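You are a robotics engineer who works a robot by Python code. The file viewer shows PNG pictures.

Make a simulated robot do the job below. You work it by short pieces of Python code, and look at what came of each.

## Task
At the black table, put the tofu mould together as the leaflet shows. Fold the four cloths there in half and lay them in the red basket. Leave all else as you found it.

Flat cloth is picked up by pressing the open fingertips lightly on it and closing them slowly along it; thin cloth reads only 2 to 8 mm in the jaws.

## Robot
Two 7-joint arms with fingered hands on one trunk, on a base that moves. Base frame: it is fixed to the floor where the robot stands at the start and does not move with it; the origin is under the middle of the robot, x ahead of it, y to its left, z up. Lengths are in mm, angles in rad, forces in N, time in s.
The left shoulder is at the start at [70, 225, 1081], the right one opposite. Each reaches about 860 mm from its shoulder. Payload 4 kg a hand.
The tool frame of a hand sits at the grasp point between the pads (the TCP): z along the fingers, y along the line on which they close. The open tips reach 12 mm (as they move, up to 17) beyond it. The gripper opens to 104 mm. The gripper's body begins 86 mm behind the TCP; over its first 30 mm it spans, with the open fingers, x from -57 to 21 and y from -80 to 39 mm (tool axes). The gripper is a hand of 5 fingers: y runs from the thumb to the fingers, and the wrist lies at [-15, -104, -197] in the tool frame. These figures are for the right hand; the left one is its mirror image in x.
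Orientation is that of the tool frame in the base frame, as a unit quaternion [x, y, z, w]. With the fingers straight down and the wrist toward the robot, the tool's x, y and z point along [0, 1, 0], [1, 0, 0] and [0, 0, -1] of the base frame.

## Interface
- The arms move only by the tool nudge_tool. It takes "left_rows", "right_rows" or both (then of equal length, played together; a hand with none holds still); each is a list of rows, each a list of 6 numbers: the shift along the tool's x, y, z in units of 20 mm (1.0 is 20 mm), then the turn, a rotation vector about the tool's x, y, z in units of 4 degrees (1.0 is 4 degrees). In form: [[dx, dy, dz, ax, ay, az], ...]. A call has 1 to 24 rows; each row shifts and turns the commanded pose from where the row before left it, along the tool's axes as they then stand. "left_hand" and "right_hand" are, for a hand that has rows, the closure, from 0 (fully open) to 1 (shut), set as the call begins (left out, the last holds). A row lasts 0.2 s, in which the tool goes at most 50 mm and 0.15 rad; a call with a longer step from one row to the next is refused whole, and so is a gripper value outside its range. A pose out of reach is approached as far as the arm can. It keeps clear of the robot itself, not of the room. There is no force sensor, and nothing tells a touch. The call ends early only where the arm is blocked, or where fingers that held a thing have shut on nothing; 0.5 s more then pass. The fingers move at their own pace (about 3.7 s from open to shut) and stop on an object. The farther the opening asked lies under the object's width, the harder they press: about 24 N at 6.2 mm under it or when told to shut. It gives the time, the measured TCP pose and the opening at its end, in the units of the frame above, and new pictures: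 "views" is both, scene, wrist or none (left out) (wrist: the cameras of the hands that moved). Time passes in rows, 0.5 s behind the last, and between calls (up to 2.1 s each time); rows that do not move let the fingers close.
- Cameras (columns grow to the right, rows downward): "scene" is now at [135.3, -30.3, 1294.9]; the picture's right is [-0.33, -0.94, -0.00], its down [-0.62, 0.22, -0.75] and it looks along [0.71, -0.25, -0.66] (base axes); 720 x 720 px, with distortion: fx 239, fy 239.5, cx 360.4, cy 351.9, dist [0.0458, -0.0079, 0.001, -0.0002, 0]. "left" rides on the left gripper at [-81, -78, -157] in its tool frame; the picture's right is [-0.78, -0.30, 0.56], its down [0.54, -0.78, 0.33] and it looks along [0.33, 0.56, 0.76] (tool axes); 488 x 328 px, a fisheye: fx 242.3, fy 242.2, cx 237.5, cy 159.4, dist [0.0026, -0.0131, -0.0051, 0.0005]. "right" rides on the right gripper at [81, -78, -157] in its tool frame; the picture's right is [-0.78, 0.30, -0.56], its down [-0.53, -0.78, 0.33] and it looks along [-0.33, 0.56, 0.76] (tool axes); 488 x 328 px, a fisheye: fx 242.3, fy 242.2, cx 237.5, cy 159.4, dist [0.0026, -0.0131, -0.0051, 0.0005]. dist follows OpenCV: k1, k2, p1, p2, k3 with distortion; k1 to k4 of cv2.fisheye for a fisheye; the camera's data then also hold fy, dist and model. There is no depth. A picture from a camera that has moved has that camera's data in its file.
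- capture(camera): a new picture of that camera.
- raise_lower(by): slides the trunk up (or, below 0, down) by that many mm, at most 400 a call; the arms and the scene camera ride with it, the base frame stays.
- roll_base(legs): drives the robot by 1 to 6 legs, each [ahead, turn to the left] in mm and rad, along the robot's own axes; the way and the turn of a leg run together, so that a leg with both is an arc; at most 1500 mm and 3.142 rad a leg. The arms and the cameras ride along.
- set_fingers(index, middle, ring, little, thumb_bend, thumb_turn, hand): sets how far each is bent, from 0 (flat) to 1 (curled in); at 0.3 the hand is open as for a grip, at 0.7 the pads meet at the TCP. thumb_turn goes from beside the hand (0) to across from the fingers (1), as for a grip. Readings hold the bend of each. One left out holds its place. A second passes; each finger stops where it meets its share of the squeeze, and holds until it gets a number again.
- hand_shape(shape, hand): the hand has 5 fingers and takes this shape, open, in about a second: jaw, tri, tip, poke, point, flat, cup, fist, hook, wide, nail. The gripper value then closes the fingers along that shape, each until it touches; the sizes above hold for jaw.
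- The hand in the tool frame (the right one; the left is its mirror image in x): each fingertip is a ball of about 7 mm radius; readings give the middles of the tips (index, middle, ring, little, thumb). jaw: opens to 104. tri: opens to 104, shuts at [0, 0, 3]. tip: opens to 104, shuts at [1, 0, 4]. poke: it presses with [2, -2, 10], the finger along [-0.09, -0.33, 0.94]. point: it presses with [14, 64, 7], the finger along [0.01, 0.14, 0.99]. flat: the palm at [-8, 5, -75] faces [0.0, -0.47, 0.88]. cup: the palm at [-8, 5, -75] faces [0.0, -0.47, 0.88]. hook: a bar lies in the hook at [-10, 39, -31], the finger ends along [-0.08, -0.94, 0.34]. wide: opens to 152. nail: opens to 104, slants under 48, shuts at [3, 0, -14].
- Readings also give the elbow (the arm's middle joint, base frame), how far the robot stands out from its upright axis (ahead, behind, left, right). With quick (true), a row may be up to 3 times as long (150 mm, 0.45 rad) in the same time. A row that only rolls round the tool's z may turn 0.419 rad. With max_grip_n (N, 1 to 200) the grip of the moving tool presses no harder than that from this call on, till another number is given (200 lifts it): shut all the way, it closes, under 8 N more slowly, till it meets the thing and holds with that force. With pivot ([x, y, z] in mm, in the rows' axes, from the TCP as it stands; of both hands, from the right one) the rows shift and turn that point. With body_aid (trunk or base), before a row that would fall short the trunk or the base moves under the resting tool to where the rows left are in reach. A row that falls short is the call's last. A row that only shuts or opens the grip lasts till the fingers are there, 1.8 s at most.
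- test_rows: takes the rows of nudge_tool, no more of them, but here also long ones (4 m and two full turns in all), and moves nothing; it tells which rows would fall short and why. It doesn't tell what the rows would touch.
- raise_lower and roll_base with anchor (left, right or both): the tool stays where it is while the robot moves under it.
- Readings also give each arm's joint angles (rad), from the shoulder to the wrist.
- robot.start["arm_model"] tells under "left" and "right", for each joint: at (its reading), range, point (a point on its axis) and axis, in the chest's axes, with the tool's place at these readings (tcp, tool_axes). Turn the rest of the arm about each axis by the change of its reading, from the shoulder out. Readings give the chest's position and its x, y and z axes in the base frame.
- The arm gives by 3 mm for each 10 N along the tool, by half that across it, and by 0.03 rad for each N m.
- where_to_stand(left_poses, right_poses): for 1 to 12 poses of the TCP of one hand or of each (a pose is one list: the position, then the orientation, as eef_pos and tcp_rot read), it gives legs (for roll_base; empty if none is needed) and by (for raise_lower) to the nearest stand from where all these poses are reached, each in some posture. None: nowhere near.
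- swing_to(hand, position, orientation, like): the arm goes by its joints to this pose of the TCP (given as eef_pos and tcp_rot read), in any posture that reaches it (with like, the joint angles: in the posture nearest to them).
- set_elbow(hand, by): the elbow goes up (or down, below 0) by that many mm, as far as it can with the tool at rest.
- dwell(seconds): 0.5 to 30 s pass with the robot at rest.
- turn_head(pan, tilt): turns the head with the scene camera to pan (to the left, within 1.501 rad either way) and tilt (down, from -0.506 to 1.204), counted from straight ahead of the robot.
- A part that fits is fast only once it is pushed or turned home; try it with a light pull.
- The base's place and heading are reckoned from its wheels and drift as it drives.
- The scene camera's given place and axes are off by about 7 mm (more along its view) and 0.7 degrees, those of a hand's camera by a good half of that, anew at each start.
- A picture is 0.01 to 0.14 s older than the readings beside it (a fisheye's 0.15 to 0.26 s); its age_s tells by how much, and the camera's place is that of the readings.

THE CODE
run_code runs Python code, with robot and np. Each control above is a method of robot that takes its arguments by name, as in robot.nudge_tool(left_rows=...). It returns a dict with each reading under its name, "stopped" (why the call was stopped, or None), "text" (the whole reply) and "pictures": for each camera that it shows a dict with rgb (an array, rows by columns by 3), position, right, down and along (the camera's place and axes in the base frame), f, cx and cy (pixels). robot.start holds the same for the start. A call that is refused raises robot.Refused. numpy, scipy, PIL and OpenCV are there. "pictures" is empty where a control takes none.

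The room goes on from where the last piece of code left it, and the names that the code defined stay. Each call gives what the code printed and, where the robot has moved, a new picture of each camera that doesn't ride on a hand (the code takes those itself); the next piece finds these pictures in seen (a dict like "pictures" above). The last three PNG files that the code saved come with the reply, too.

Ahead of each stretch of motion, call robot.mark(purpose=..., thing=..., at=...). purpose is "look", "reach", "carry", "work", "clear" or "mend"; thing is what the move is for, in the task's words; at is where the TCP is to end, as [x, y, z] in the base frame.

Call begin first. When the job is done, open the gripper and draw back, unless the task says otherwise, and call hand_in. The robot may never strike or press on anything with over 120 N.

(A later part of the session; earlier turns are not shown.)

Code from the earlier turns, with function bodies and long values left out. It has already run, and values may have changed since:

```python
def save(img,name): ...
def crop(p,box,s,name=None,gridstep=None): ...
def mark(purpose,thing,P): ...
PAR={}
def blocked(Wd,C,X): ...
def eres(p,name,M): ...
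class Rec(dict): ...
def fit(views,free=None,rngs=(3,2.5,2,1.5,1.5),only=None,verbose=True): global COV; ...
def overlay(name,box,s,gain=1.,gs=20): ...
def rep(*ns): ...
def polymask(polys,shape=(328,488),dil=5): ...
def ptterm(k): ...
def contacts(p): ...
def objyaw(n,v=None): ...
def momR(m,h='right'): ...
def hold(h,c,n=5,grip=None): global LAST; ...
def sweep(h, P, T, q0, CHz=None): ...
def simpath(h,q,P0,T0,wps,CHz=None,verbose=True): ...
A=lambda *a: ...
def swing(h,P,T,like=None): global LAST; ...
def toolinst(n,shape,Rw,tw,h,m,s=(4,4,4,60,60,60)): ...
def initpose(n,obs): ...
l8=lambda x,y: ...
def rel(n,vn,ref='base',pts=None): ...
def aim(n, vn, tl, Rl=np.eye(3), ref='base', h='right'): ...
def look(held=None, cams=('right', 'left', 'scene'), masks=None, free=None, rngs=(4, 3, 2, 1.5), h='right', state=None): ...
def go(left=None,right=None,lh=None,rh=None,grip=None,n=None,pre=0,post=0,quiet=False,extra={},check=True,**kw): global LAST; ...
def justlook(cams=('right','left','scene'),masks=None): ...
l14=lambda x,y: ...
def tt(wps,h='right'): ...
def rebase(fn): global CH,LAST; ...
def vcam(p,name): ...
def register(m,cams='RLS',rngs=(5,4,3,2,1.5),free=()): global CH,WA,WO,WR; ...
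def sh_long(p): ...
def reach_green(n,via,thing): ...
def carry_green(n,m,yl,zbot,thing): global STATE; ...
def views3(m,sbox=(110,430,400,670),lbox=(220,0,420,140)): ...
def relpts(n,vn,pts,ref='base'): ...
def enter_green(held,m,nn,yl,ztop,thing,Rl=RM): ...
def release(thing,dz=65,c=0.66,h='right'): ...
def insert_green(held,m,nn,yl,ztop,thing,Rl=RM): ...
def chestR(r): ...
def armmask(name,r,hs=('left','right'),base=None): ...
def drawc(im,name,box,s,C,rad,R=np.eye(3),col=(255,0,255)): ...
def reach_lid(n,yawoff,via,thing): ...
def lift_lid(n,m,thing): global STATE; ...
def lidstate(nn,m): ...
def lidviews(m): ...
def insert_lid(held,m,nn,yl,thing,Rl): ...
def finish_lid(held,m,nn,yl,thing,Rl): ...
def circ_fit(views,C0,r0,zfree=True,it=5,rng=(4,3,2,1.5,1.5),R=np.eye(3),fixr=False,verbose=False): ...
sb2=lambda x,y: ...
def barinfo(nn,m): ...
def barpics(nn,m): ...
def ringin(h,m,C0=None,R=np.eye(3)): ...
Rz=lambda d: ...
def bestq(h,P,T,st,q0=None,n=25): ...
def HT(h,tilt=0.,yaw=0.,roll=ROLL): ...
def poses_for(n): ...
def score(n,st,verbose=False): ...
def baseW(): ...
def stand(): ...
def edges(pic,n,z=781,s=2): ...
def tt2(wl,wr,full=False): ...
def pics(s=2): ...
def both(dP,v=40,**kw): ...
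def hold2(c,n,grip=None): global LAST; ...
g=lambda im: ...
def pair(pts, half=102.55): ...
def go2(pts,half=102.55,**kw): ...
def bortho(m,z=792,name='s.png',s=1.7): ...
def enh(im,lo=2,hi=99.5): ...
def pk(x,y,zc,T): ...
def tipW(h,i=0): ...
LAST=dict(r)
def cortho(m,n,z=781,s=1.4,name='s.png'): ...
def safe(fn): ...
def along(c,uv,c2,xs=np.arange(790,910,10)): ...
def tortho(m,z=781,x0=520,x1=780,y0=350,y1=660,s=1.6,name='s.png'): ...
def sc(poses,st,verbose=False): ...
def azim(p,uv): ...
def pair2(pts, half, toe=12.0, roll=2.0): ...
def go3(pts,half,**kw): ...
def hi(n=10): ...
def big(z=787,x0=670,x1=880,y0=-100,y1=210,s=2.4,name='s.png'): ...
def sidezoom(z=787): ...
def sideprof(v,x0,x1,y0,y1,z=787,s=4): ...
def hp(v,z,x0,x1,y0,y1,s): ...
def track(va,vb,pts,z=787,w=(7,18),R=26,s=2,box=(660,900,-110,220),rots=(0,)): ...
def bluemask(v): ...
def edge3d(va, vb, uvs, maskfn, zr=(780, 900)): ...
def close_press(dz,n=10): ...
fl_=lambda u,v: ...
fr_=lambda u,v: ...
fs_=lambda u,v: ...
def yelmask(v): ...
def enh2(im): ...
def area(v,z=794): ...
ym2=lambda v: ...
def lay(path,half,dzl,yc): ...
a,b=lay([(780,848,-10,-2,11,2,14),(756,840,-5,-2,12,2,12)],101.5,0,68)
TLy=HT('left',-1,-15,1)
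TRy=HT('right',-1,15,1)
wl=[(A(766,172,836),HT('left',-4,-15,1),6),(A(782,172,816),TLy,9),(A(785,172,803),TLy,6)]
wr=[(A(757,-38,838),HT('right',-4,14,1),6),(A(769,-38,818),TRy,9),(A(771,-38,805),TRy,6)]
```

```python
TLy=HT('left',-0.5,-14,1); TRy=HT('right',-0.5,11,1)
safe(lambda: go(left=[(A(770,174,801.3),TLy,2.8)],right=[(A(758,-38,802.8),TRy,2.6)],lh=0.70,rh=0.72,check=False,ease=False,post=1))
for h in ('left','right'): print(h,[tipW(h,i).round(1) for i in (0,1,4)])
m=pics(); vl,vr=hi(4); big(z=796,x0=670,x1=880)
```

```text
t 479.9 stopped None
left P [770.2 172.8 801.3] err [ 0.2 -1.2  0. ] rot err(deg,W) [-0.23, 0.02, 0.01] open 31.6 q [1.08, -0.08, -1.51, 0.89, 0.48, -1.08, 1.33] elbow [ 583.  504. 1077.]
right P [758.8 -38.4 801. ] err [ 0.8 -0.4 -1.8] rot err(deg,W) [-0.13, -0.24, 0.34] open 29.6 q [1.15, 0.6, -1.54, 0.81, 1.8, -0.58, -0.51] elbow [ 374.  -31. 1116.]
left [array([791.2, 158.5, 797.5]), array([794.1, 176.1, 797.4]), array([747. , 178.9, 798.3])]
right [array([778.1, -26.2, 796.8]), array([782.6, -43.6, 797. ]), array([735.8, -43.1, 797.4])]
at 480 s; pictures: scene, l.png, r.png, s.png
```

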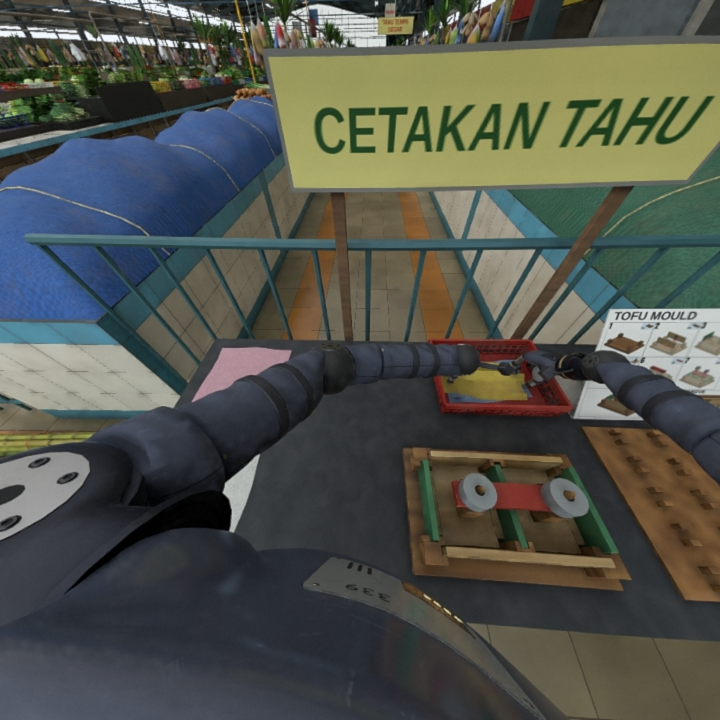

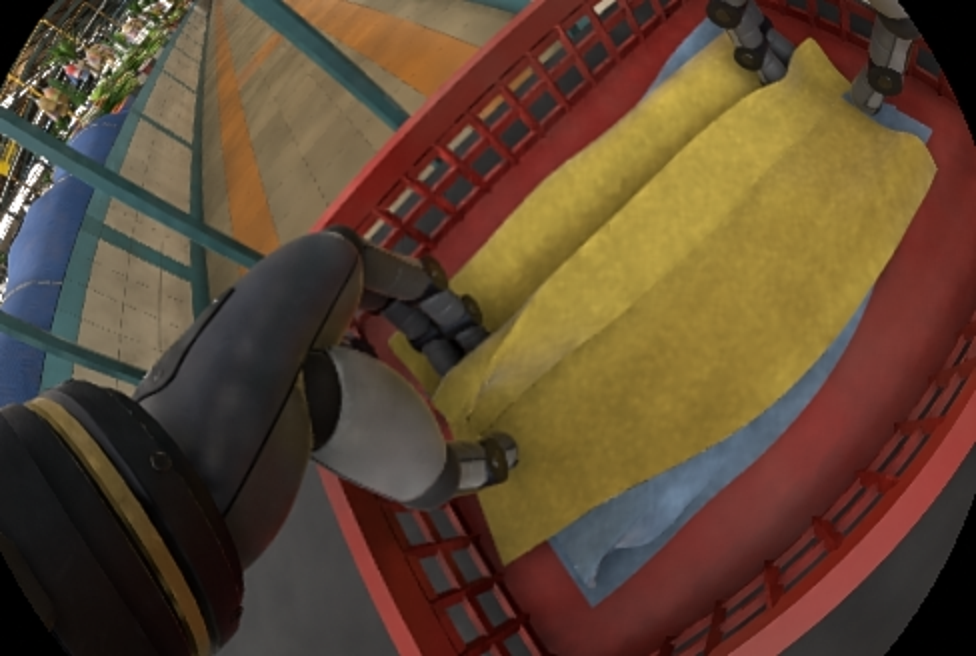

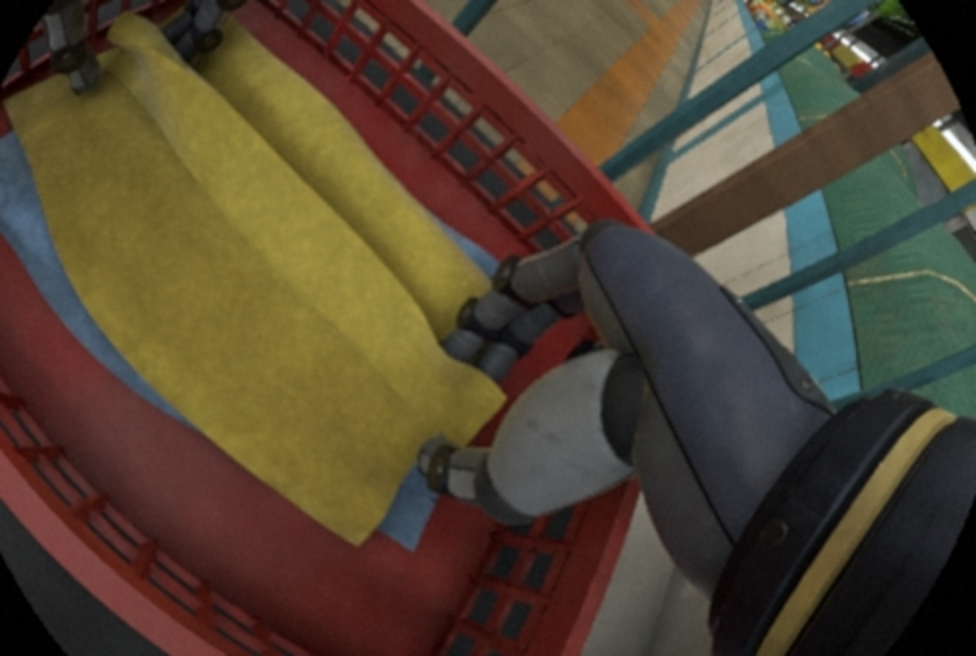

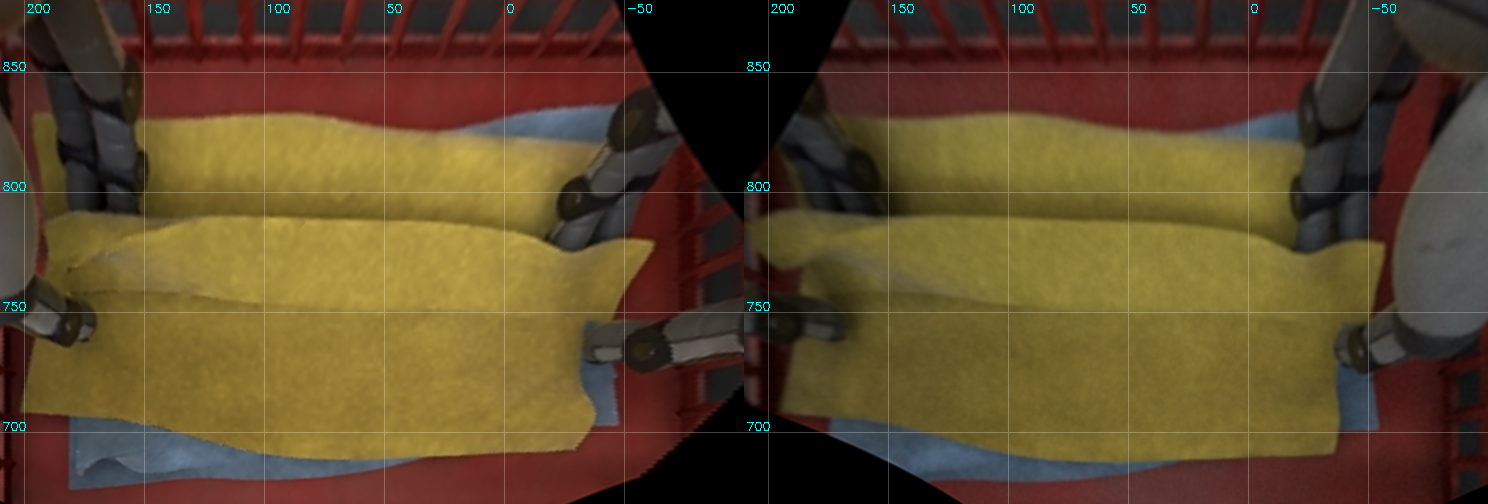

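```python
mark('work','yellow cloth',A(778,68,799))
TLy=HT('left',-0.7,-12,1); TRy=HT('right',-0.7,9,1)
wl=[(A(771,171,811),TLy,8),(A(783,166,811),TLy,7),(A(783,166,798.8),TLy,6)]
wr=[(A(760,-36,813),TRy,8),(A(772,-28,813),TRy,7),(A(772,-28,800.6),TRy,6)]
go(left=[wl[0]],right=[wr[0]],quiet=True)
go(left=wl[1:],right=wr[1:],lh=0.84,rh=0.84,post=1)
for h in ('left','right'): print(h,[tipW(h,i).round(1) for i in (0,1,4)])
m=pics(); vl,vr=hi(4); big(z=796,x0=670,x1=880)
```

```text
t 482.8 stopped None
left P [782.8 165.1 798.7] err [-0.2 -0.9 -0.1] rot err(deg,W) [-0.08, 0.03, -0.28] open 12.2 q [1.08, -0.14, -1.49, 0.75, 0.48, -1.04, 1.31] elbow [ 574.  484. 1079.]
right P [773.4 -28.2 799.2] err [ 1.4 -0.2 -1.4] rot err(deg,W) [-0.16, -0.02, 0.33] open 14.8 q [1.16, 0.55, -1.55, 0.76, 1.76, -0.56, -0.45] elbow [ 387.  -20. 1114.]
left [array([792. , 154.3, 795.6]), array([795.8, 171.3, 795.1]), array([774.7, 166.7, 798.2])]
right [array([786.5, -16.6, 795.3]), array([789.2, -34.3, 795.3]), array([757.4, -31. , 796.1])]
at 483 s; pictures: scene, l.png, r.png, s.png
```

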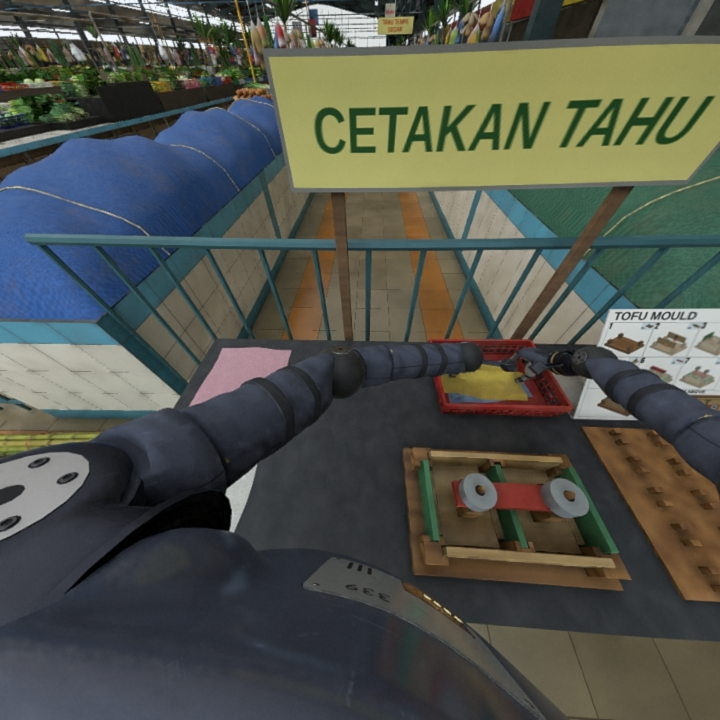

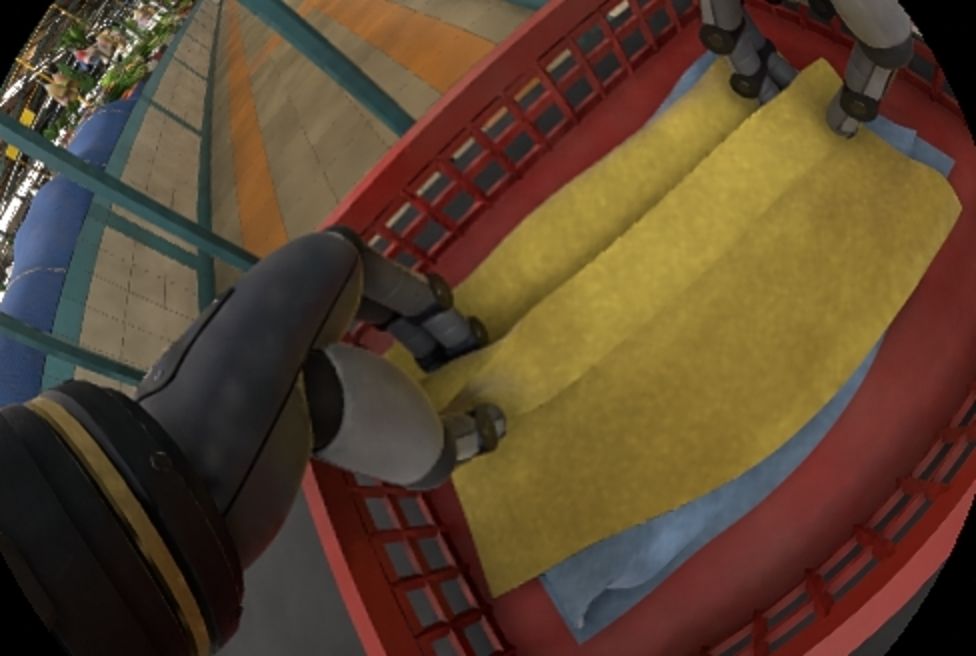

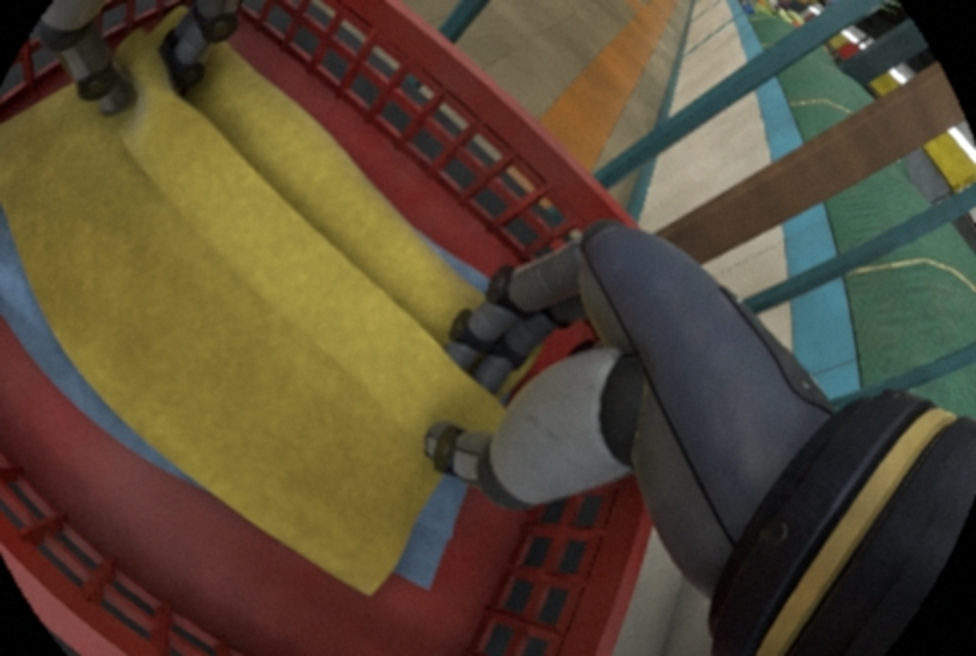

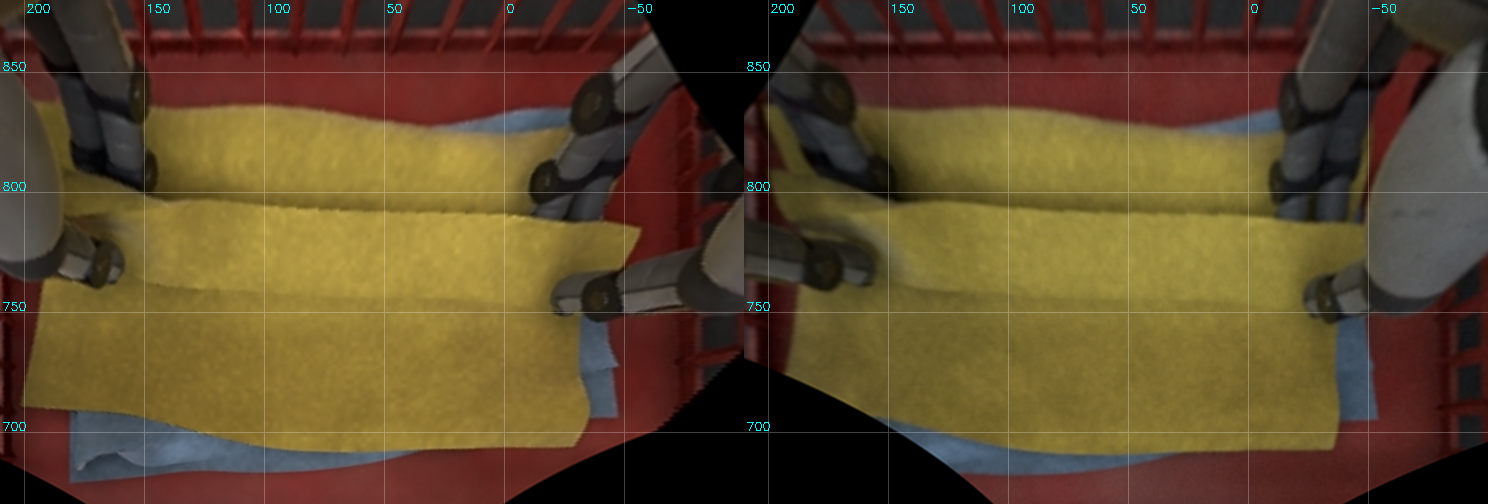

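```python
mark('work','yellow cloth',A(752,68,797))
TLy=HT('left',-1.2,-11,1); TRy=HT('right',-1.0,7,1)
go(left=[(A(783,166,796.6),TLy,5)],right=[(A(772,-28,798.6),TRy,5)],post=0)
safe(lambda: go(left=[(A(757.5,170,796.3),TLy,2.0)],right=[(A(748,-28,798.2),TRy,2.0)],lh=0.20,rh=0.24,check=False,ease=False,post=1))
for h in ('left','right'): print(h,[tipW(h,i).round(1) for i in (0,1,4)])
m=pics(); vl,vr=hi(4); big(z=794,x0=670,x1=880)
```

```text
t 483.9 stopped None
left P [783.  165.2 797.8] err [-0.  -0.8  1.2] rot err(deg,W) [0.01, -0.14, -0.22] open 11.9 q [1.08, -0.15, -1.5, 0.74, 0.46, -1.04, 1.33] elbow [ 571.  482. 1079.]
right P [773.5 -27.8 798.7] err [1.5 0.2 0.1] rot err(deg,W) [-0.25, -0.35, 0.32] open 16.5 q [1.16, 0.56, -1.57, 0.8, 1.72, -0.53, -0.36] elbow [ 385.  -22. 1115.]
t 487.2 stopped None
left P [756.7 169.3 798.2] err [-0.8 -0.7  1.9] rot err(deg,W) [0.09, 0.18, -0.22] open 83.2 q [1.07, -0.1, -1.54, 0.9, 0.45, -1.13, 1.42] elbow [ 578.  498. 1075.]
right P [749.5 -28.3 797.9] err [ 1.5 -0.3 -0.3] rot err(deg,W) [-0.17, -0.43, 0.32] open 41.2 q [1.16, 0.65, -1.61, 0.95, 1.64, -0.49, -0.24] elbow [ 362.  -43. 1121.]
left [array([800.4, 151.8, 794.6]), array([802.4, 168.5, 794.7]), array([710.2, 178. , 793.4])]
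right [array([773.1, -16.3, 795.2]), array([779.7, -33.1, 795.5]), array([722.4, -32. , 794.1])]
at 488 s; pictures: scene, l.png, r.png, s.png
```

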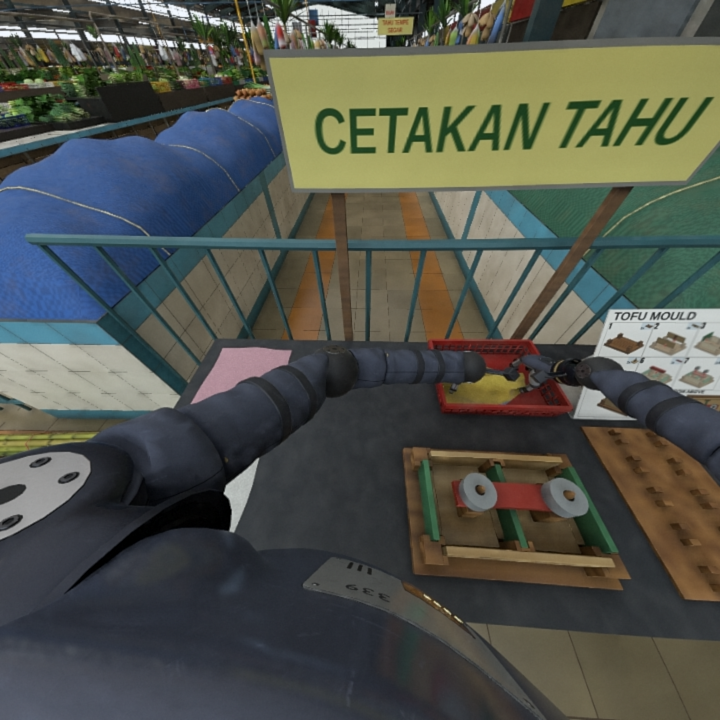

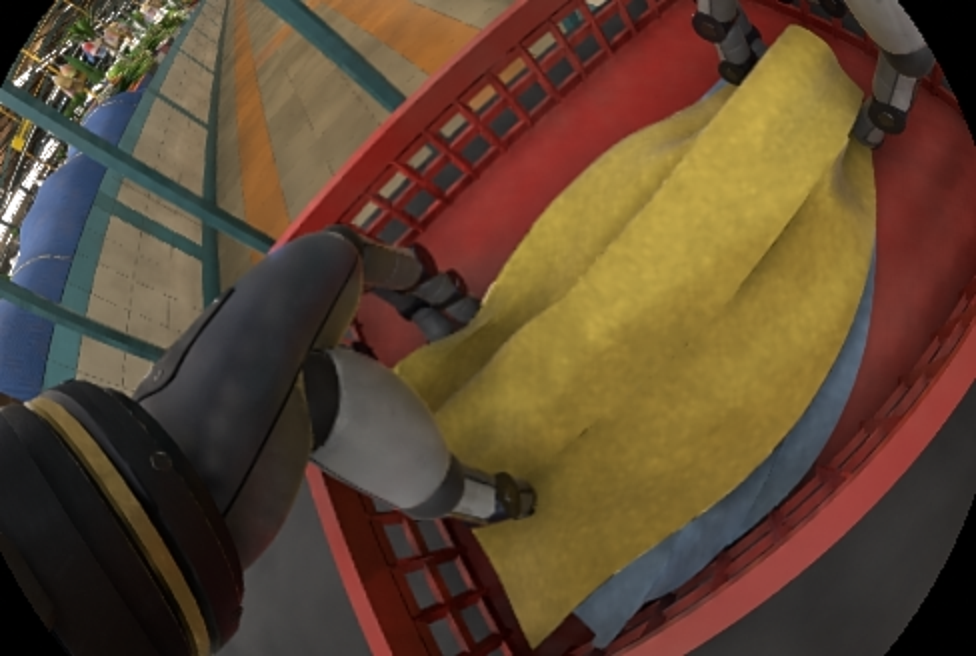

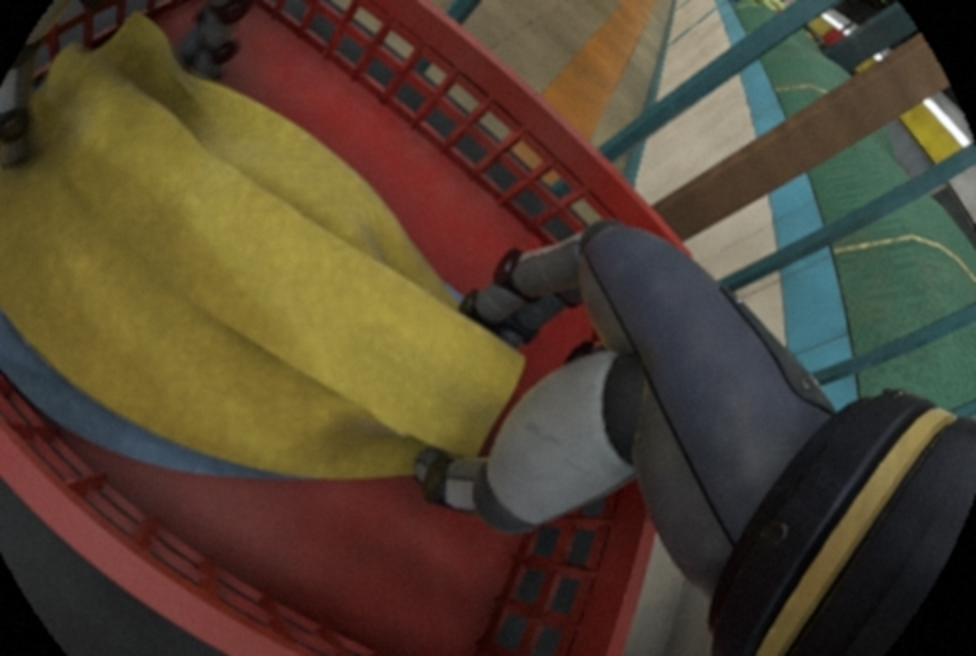

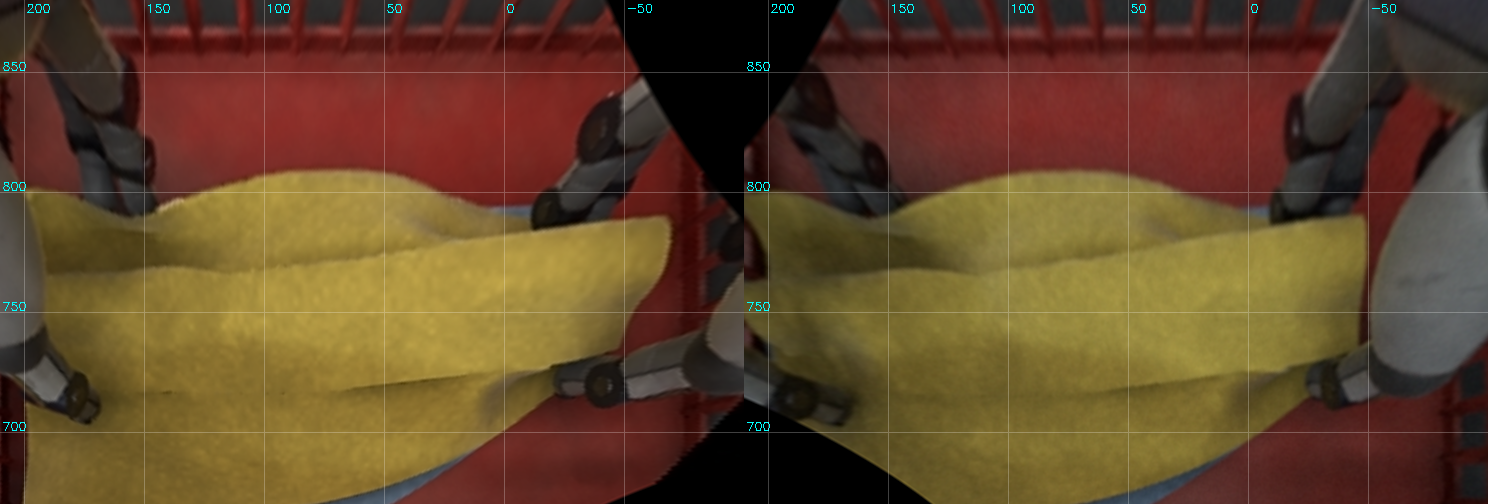

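```python
print(LAST['text'][:1500])
big(z=792,x0=630,x1=880,y0=-100,y1=230,s=2.2)
r=robot.capture(camera='scene'); S=vcam(PAR,'S'+m); save(crop(S,(420,330,580,420),7),'a.png')
```

```text
time_s: 487.2
left_eef_pos: [1045.7, -457.7, 798.2]
left_tcp_rot: [0.671, 0.741, 0.001, 0.012]
left_opening: 83.2
left_shape: tri
left_bend: [0.39, 0.41, 0.96, 0.97, 0.37, 0.98]
left_fingertips: [[-8.6, 46.2, 4.6], [8.2, 44.9, 4.2], [24.1, -7.2, -57.2], [35.9, -8.5, -62.6], [-0.4, -47.4, 4.0]]
left_joint angles: [1.07, -0.099, -1.539, 0.904, 0.45, -1.127, 1.415]
left_elbow: [779.0, -195.0, 1075.0]
right_eef_pos: [1096.2, -648.8, 797.9]
right_tcp_rot: [0.543, 0.84, 0.014, 0.001]
right_opening: 41.2
right_shape: tri
right_bend: [0.56, 0.53, 0.96, 0.97, 0.54, 1.0]
right_fingertips: [[8.8, 24.9, 3.4], [-8.7, 29.3, 3.0], [-24.4, -5.8, -57.1], [-37.0, -8.0, -63.1], [-0.3, -27.4, 3.1]]
right_joint angles: [1.164, 0.651, -1.614, 0.953, 1.644, -0.489, -0.239]
right_elbow: [730.0, -776.0, 1121.0]
left joints allow a turn about the tool's z of: [0.873, -0.349]
right joints allow a turn about the tool's z of: [0.0, 0.0]
trunk travel left (down, up): [-726.0, 214.0]
robot x, y, heading: [420.7, -358.9, -0.026]
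stands out: [750.0, 270.0, 310.0, 470.0]
chest position: [417.8, -358.4, 1230.9]
chest axes: [[0.9997, -0.0253, 0.0006], [0.0253, 0.9997, -0.0001], [-0.0006, 0.0001, 1.0]]
head pan, tilt: [0.349, 0.85]
at 488 s; pictures: s.png, a.png
```

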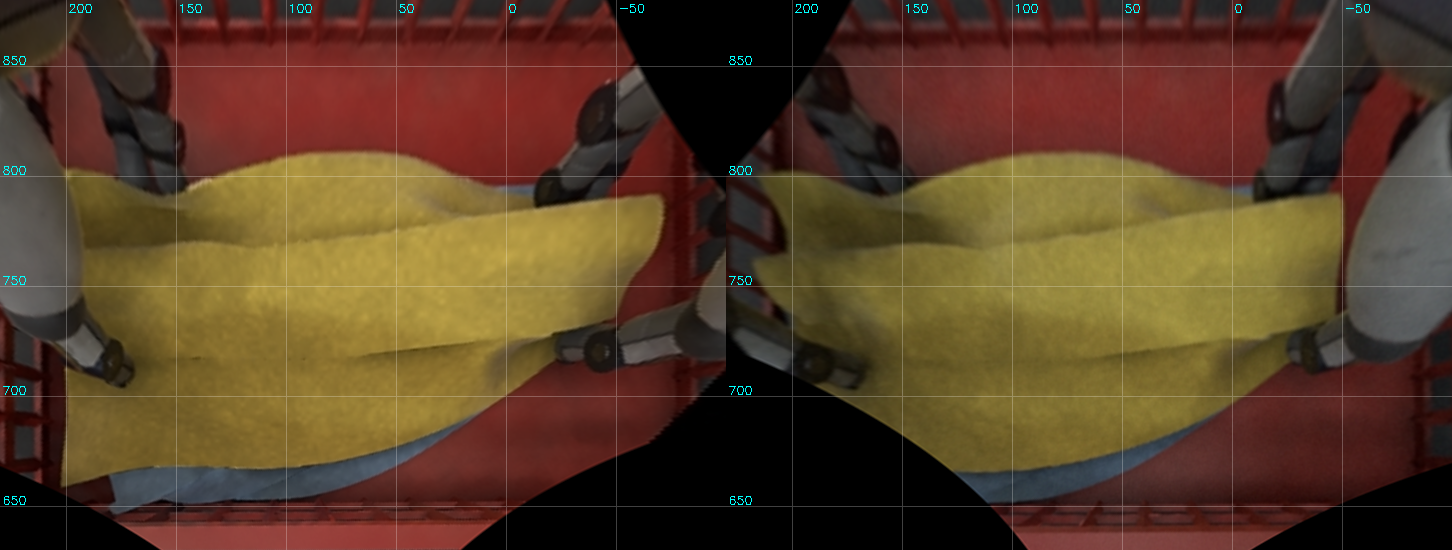

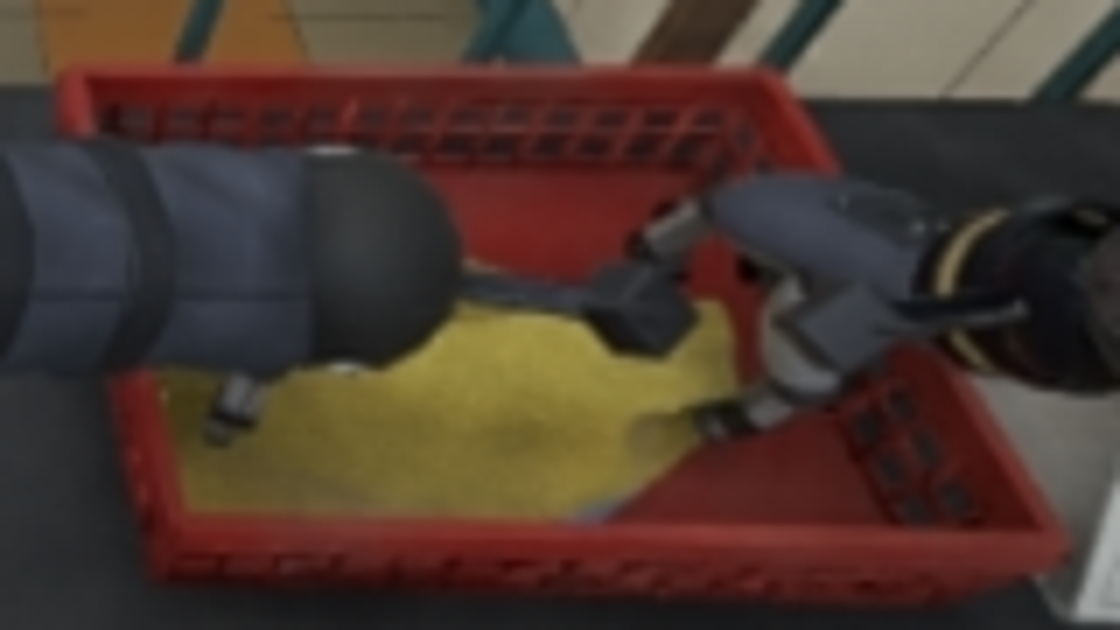

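```python
mark('mend','yellow cloth',A(752,68,875))
TLy=HT('left',-1.2,-11,1); TRy=HT('right',-1.0,7,1)
safe(lambda: go(left=[(A(757,170,815),TLy,8),(A(755,165,872),HT('left',-3,-11,3),22)],right=[(A(749,-28,817),TRy,8),(A(752,-30,874),HT('right',-3,10,3),22)],post=2))
print(LAST['right_fingertips'],LAST['right_bend'])
m=pics(); vl,vr=hi(6); big(z=792,x0=630,x1=880,y0=-100,y1=230,s=2.2)
```

```text
t 489.3 stopped None
left P [754.8 164.  871.8] err [-0.2 -1.  -0.2] rot err(deg,W) [0.36, 0.06, -0.06] open 84.1 q [1.16, -0.03, -1.5, 1.13, 0.48, -1.27, 1.44] elbow [ 601.  515. 1101.]
right P [753.5 -30.7 872.2] err [ 1.5 -0.7 -1.8] rot err(deg,W) [-0.07, -0.22, 0.27] open 76.6 q [1.27, 0.74, -1.58, 1.08, 1.72, -0.6, -0.29] elbow [ 347.  -64. 1154.]
[[10.0, 47.0, 4.4], [-8.2, 47.1, 2.6], [-24.4, -6.9, -55.7], [-37.2, -8.0, -62.0], [0.1, -47.9, 3.7]] [0.39, 0.4, 0.95, 0.97, 0.41, 0.99]
at 489 s; pictures: scene, l.png, r.png, s.png
```

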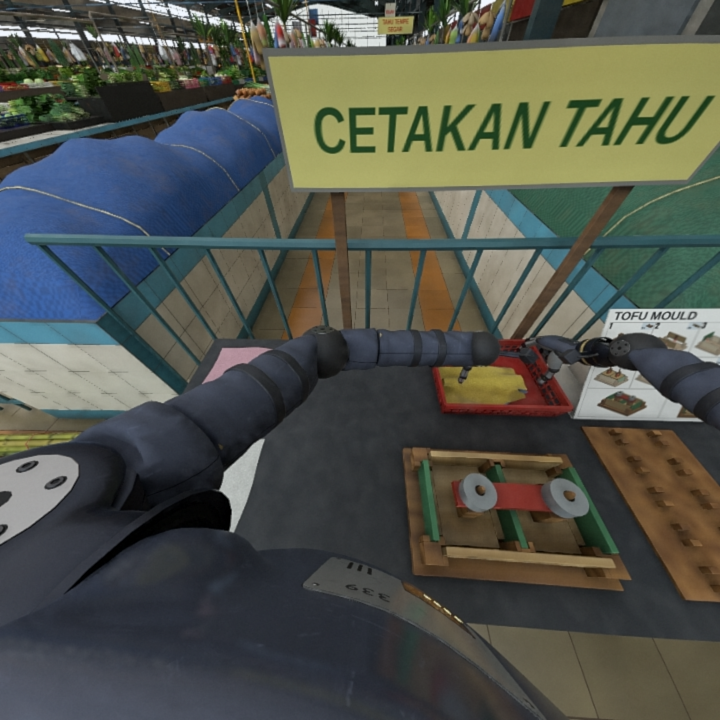

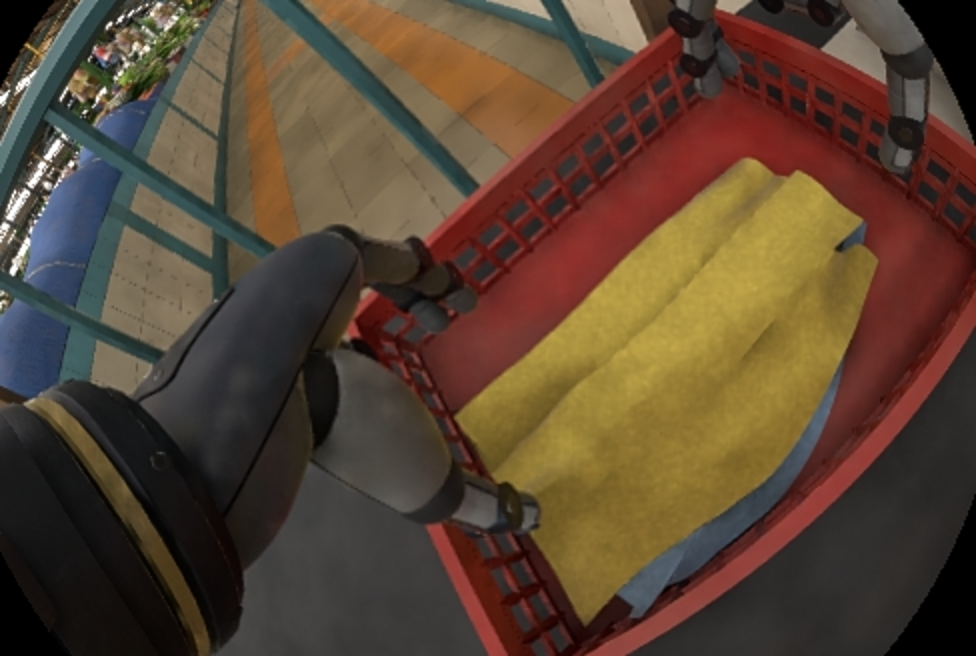

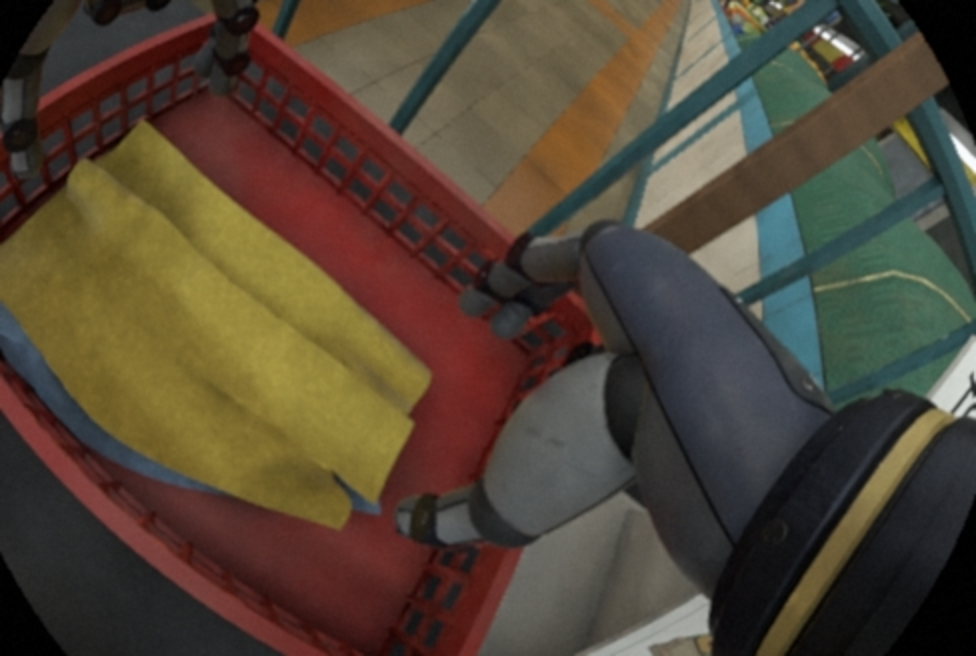

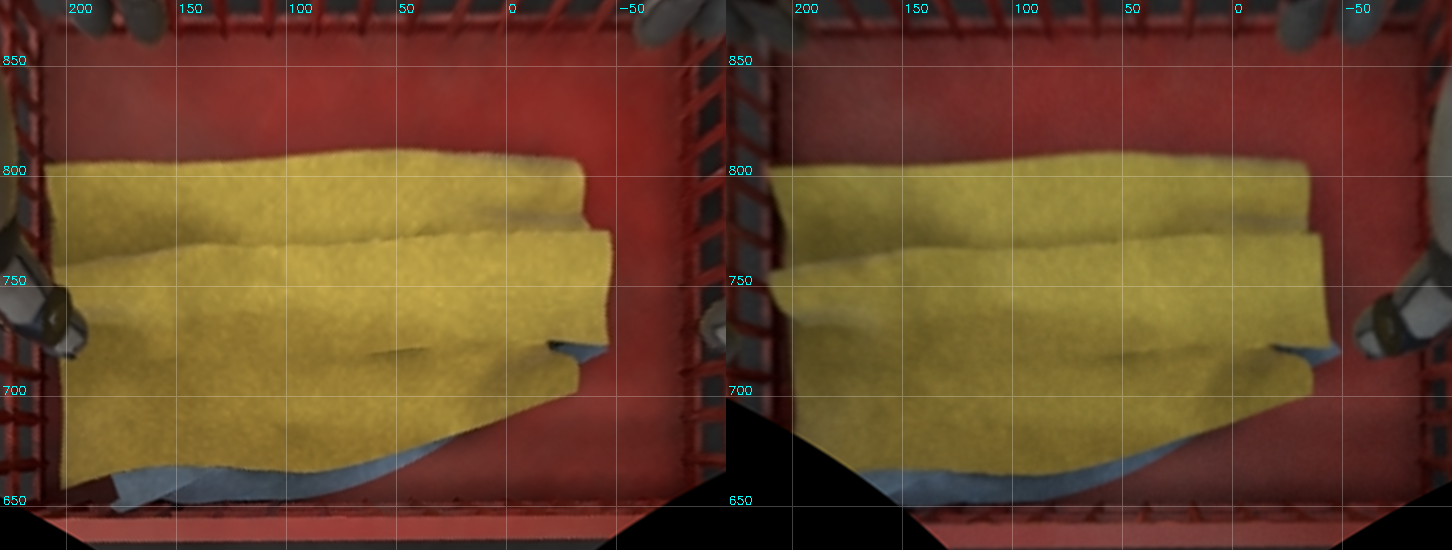

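```python
PLy=A(757,172,807); PRy=A(765,-24,809.5)
TLy=HT('left',-2,-10,2); TRy=HT('right',-2,10,2)
mark('mend','yellow cloth',(PLy+PRy)/2)
go(left=[(PLy+A(0,0,35),TLy,5),(PLy,TLy,8)],right=[(PRy+A(0,0,35),TRy,5),(PRy,TRy,8)],lh=0.68,rh=0.68,post=1)
m=pics(); vl,vr=hi(2); big(z=800,x0=650,x1=860)
```

```text
t 492.0 stopped None
left P [756.5 170.7 805.9] err [-0.5 -1.3 -1.1] rot err(deg,W) [0.25, -0.05, -0.22] open 30.7 q [1.07, -0.08, -1.52, 0.96, 0.42, -1.16, 1.45] elbow [ 581.  506. 1073.]
right P [766.9 -24.7 807.1] err [ 1.9 -0.7 -2.4] rot err(deg,W) [0.18, 0.0, 0.39] open 31.6 q [1.17, 0.6, -1.56, 0.84, 1.8, -0.55, -0.46] elbow [ 376.  -31. 1118.]
at 492 s; pictures: scene, l.png, r.png, s.png
```

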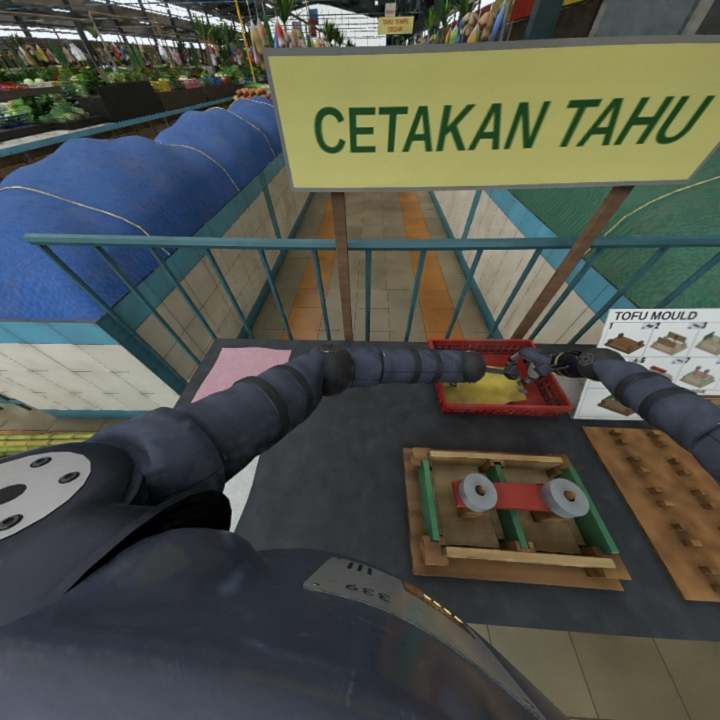

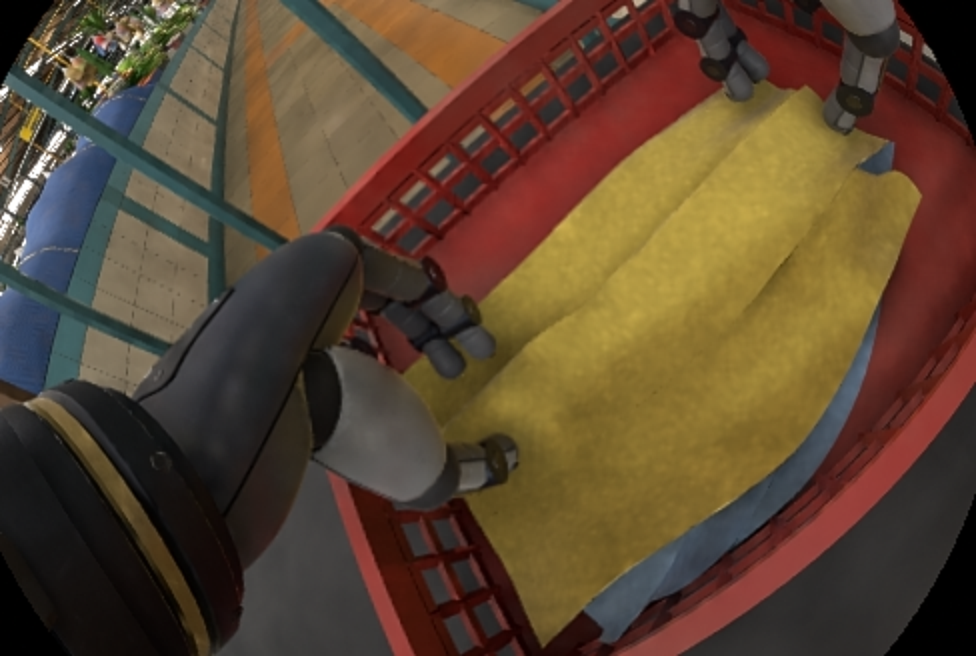

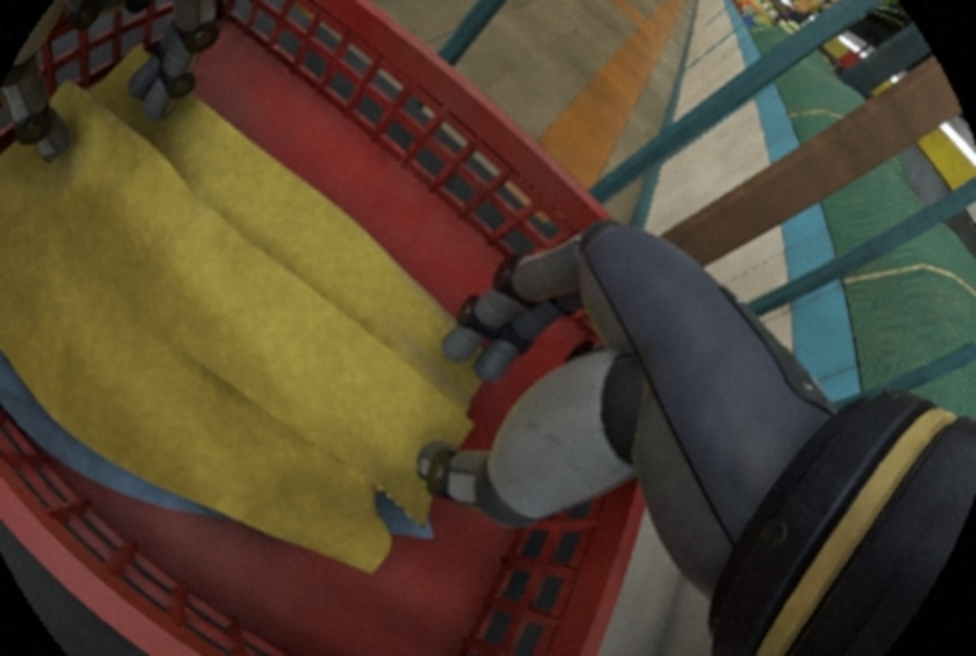

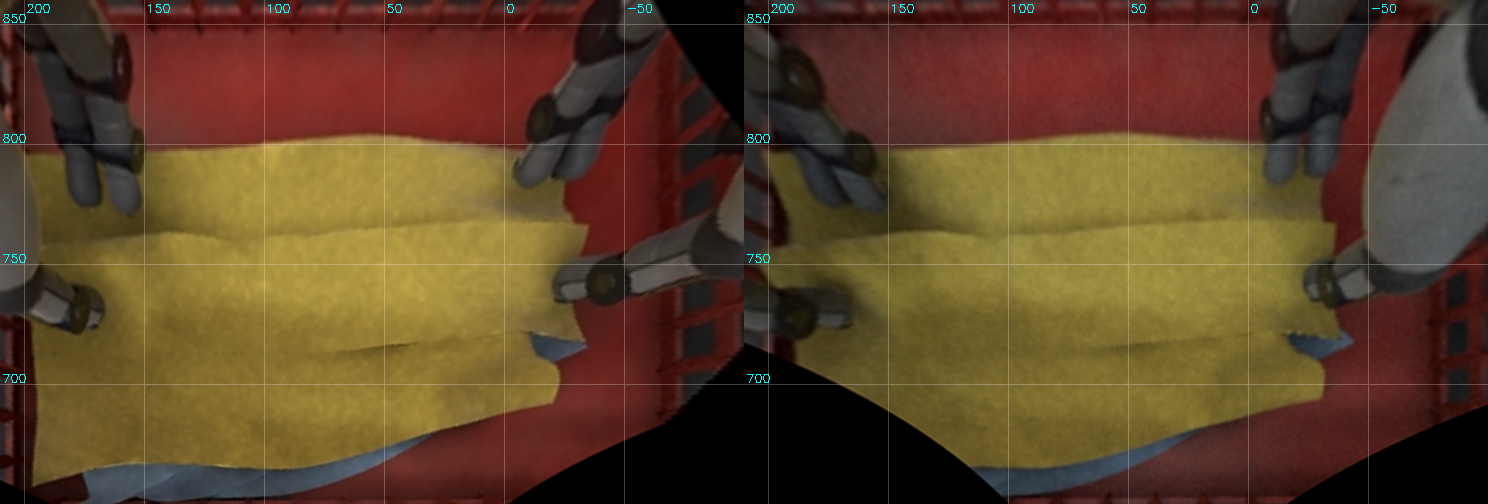

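```python
go(right=[(A(763,-18,815),TRy,8),(A(762,-12,808.5),TRy,8)],quiet=True)
close_press(-0.5,7)
mark('mend','yellow cloth',A(765,80,880))
go(left=[(A(762,172,835),HT('left',-4,-9,3),12),(A(765,172,882),HT('left',-8,-8,4),18)],right=[(A(767,-12,837),HT('right',-4,9,3),12),(A(772,-12,884),HT('right',-8,9,4),18)],post=2)
m=pics(); vl,vr=hi(2); big(z=792,x0=630,x1=880,y0=-100,y1=230,s=2.2)
```

```text
t 496.4 stopped None
left P [756.6 170.8 806.5] err [-0.4 -1.2  0. ] rot err(deg,W) [0.1, -0.02, -0.22] open 0.0 q [1.07, -0.08, -1.52, 0.96, 0.42, -1.16, 1.45] elbow [ 581.  506. 1073.]
right P [763.4 -12.3 806.4] err [ 1.4 -0.3 -1.6] rot err(deg,W) [0.18, 0.0, 0.39] open 0.0 q [1.18, 0.61, -1.6, 0.91, 1.75, -0.52, -0.37] elbow [ 373.  -35. 1121.]
[[-3.3, 3.2, 4.2], [11.8, 3.9, 3.9], [24.4, -4.7, -65.5], [36.9, -5.3, -69.8], [3.4, -7.2, 3.4]] [[10.4, 1.9, 4.4], [-9.4, 3.4, 5.4], [-25.1, -5.0, -65.3], [-37.2, -5.4, -69.8], [-0.3, -11.4, 4.3]]
t 498.5 stopped None
left P [764.4 170.5 881. ] err [-0.6 -1.5 -1. ] rot err(deg,W) [0.26, 0.2, -0.16] open 0.0 q [1.15, -0.0, -1.5, 1.18, 0.38, -1.31, 1.53] elbow [ 604.  524. 1098.]
right P [773.1 -12.7 881.7] err [ 1.1 -0.7 -2.3] rot err(deg,W) [-0.18, -0.07, 0.12] open 0.0 q [1.26, 0.73, -1.57, 1.1, 1.69, -0.51, -0.23] elbow [ 351.  -61. 1151.]
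at 499 s; pictures: scene, l.png, r.png, s.png
```

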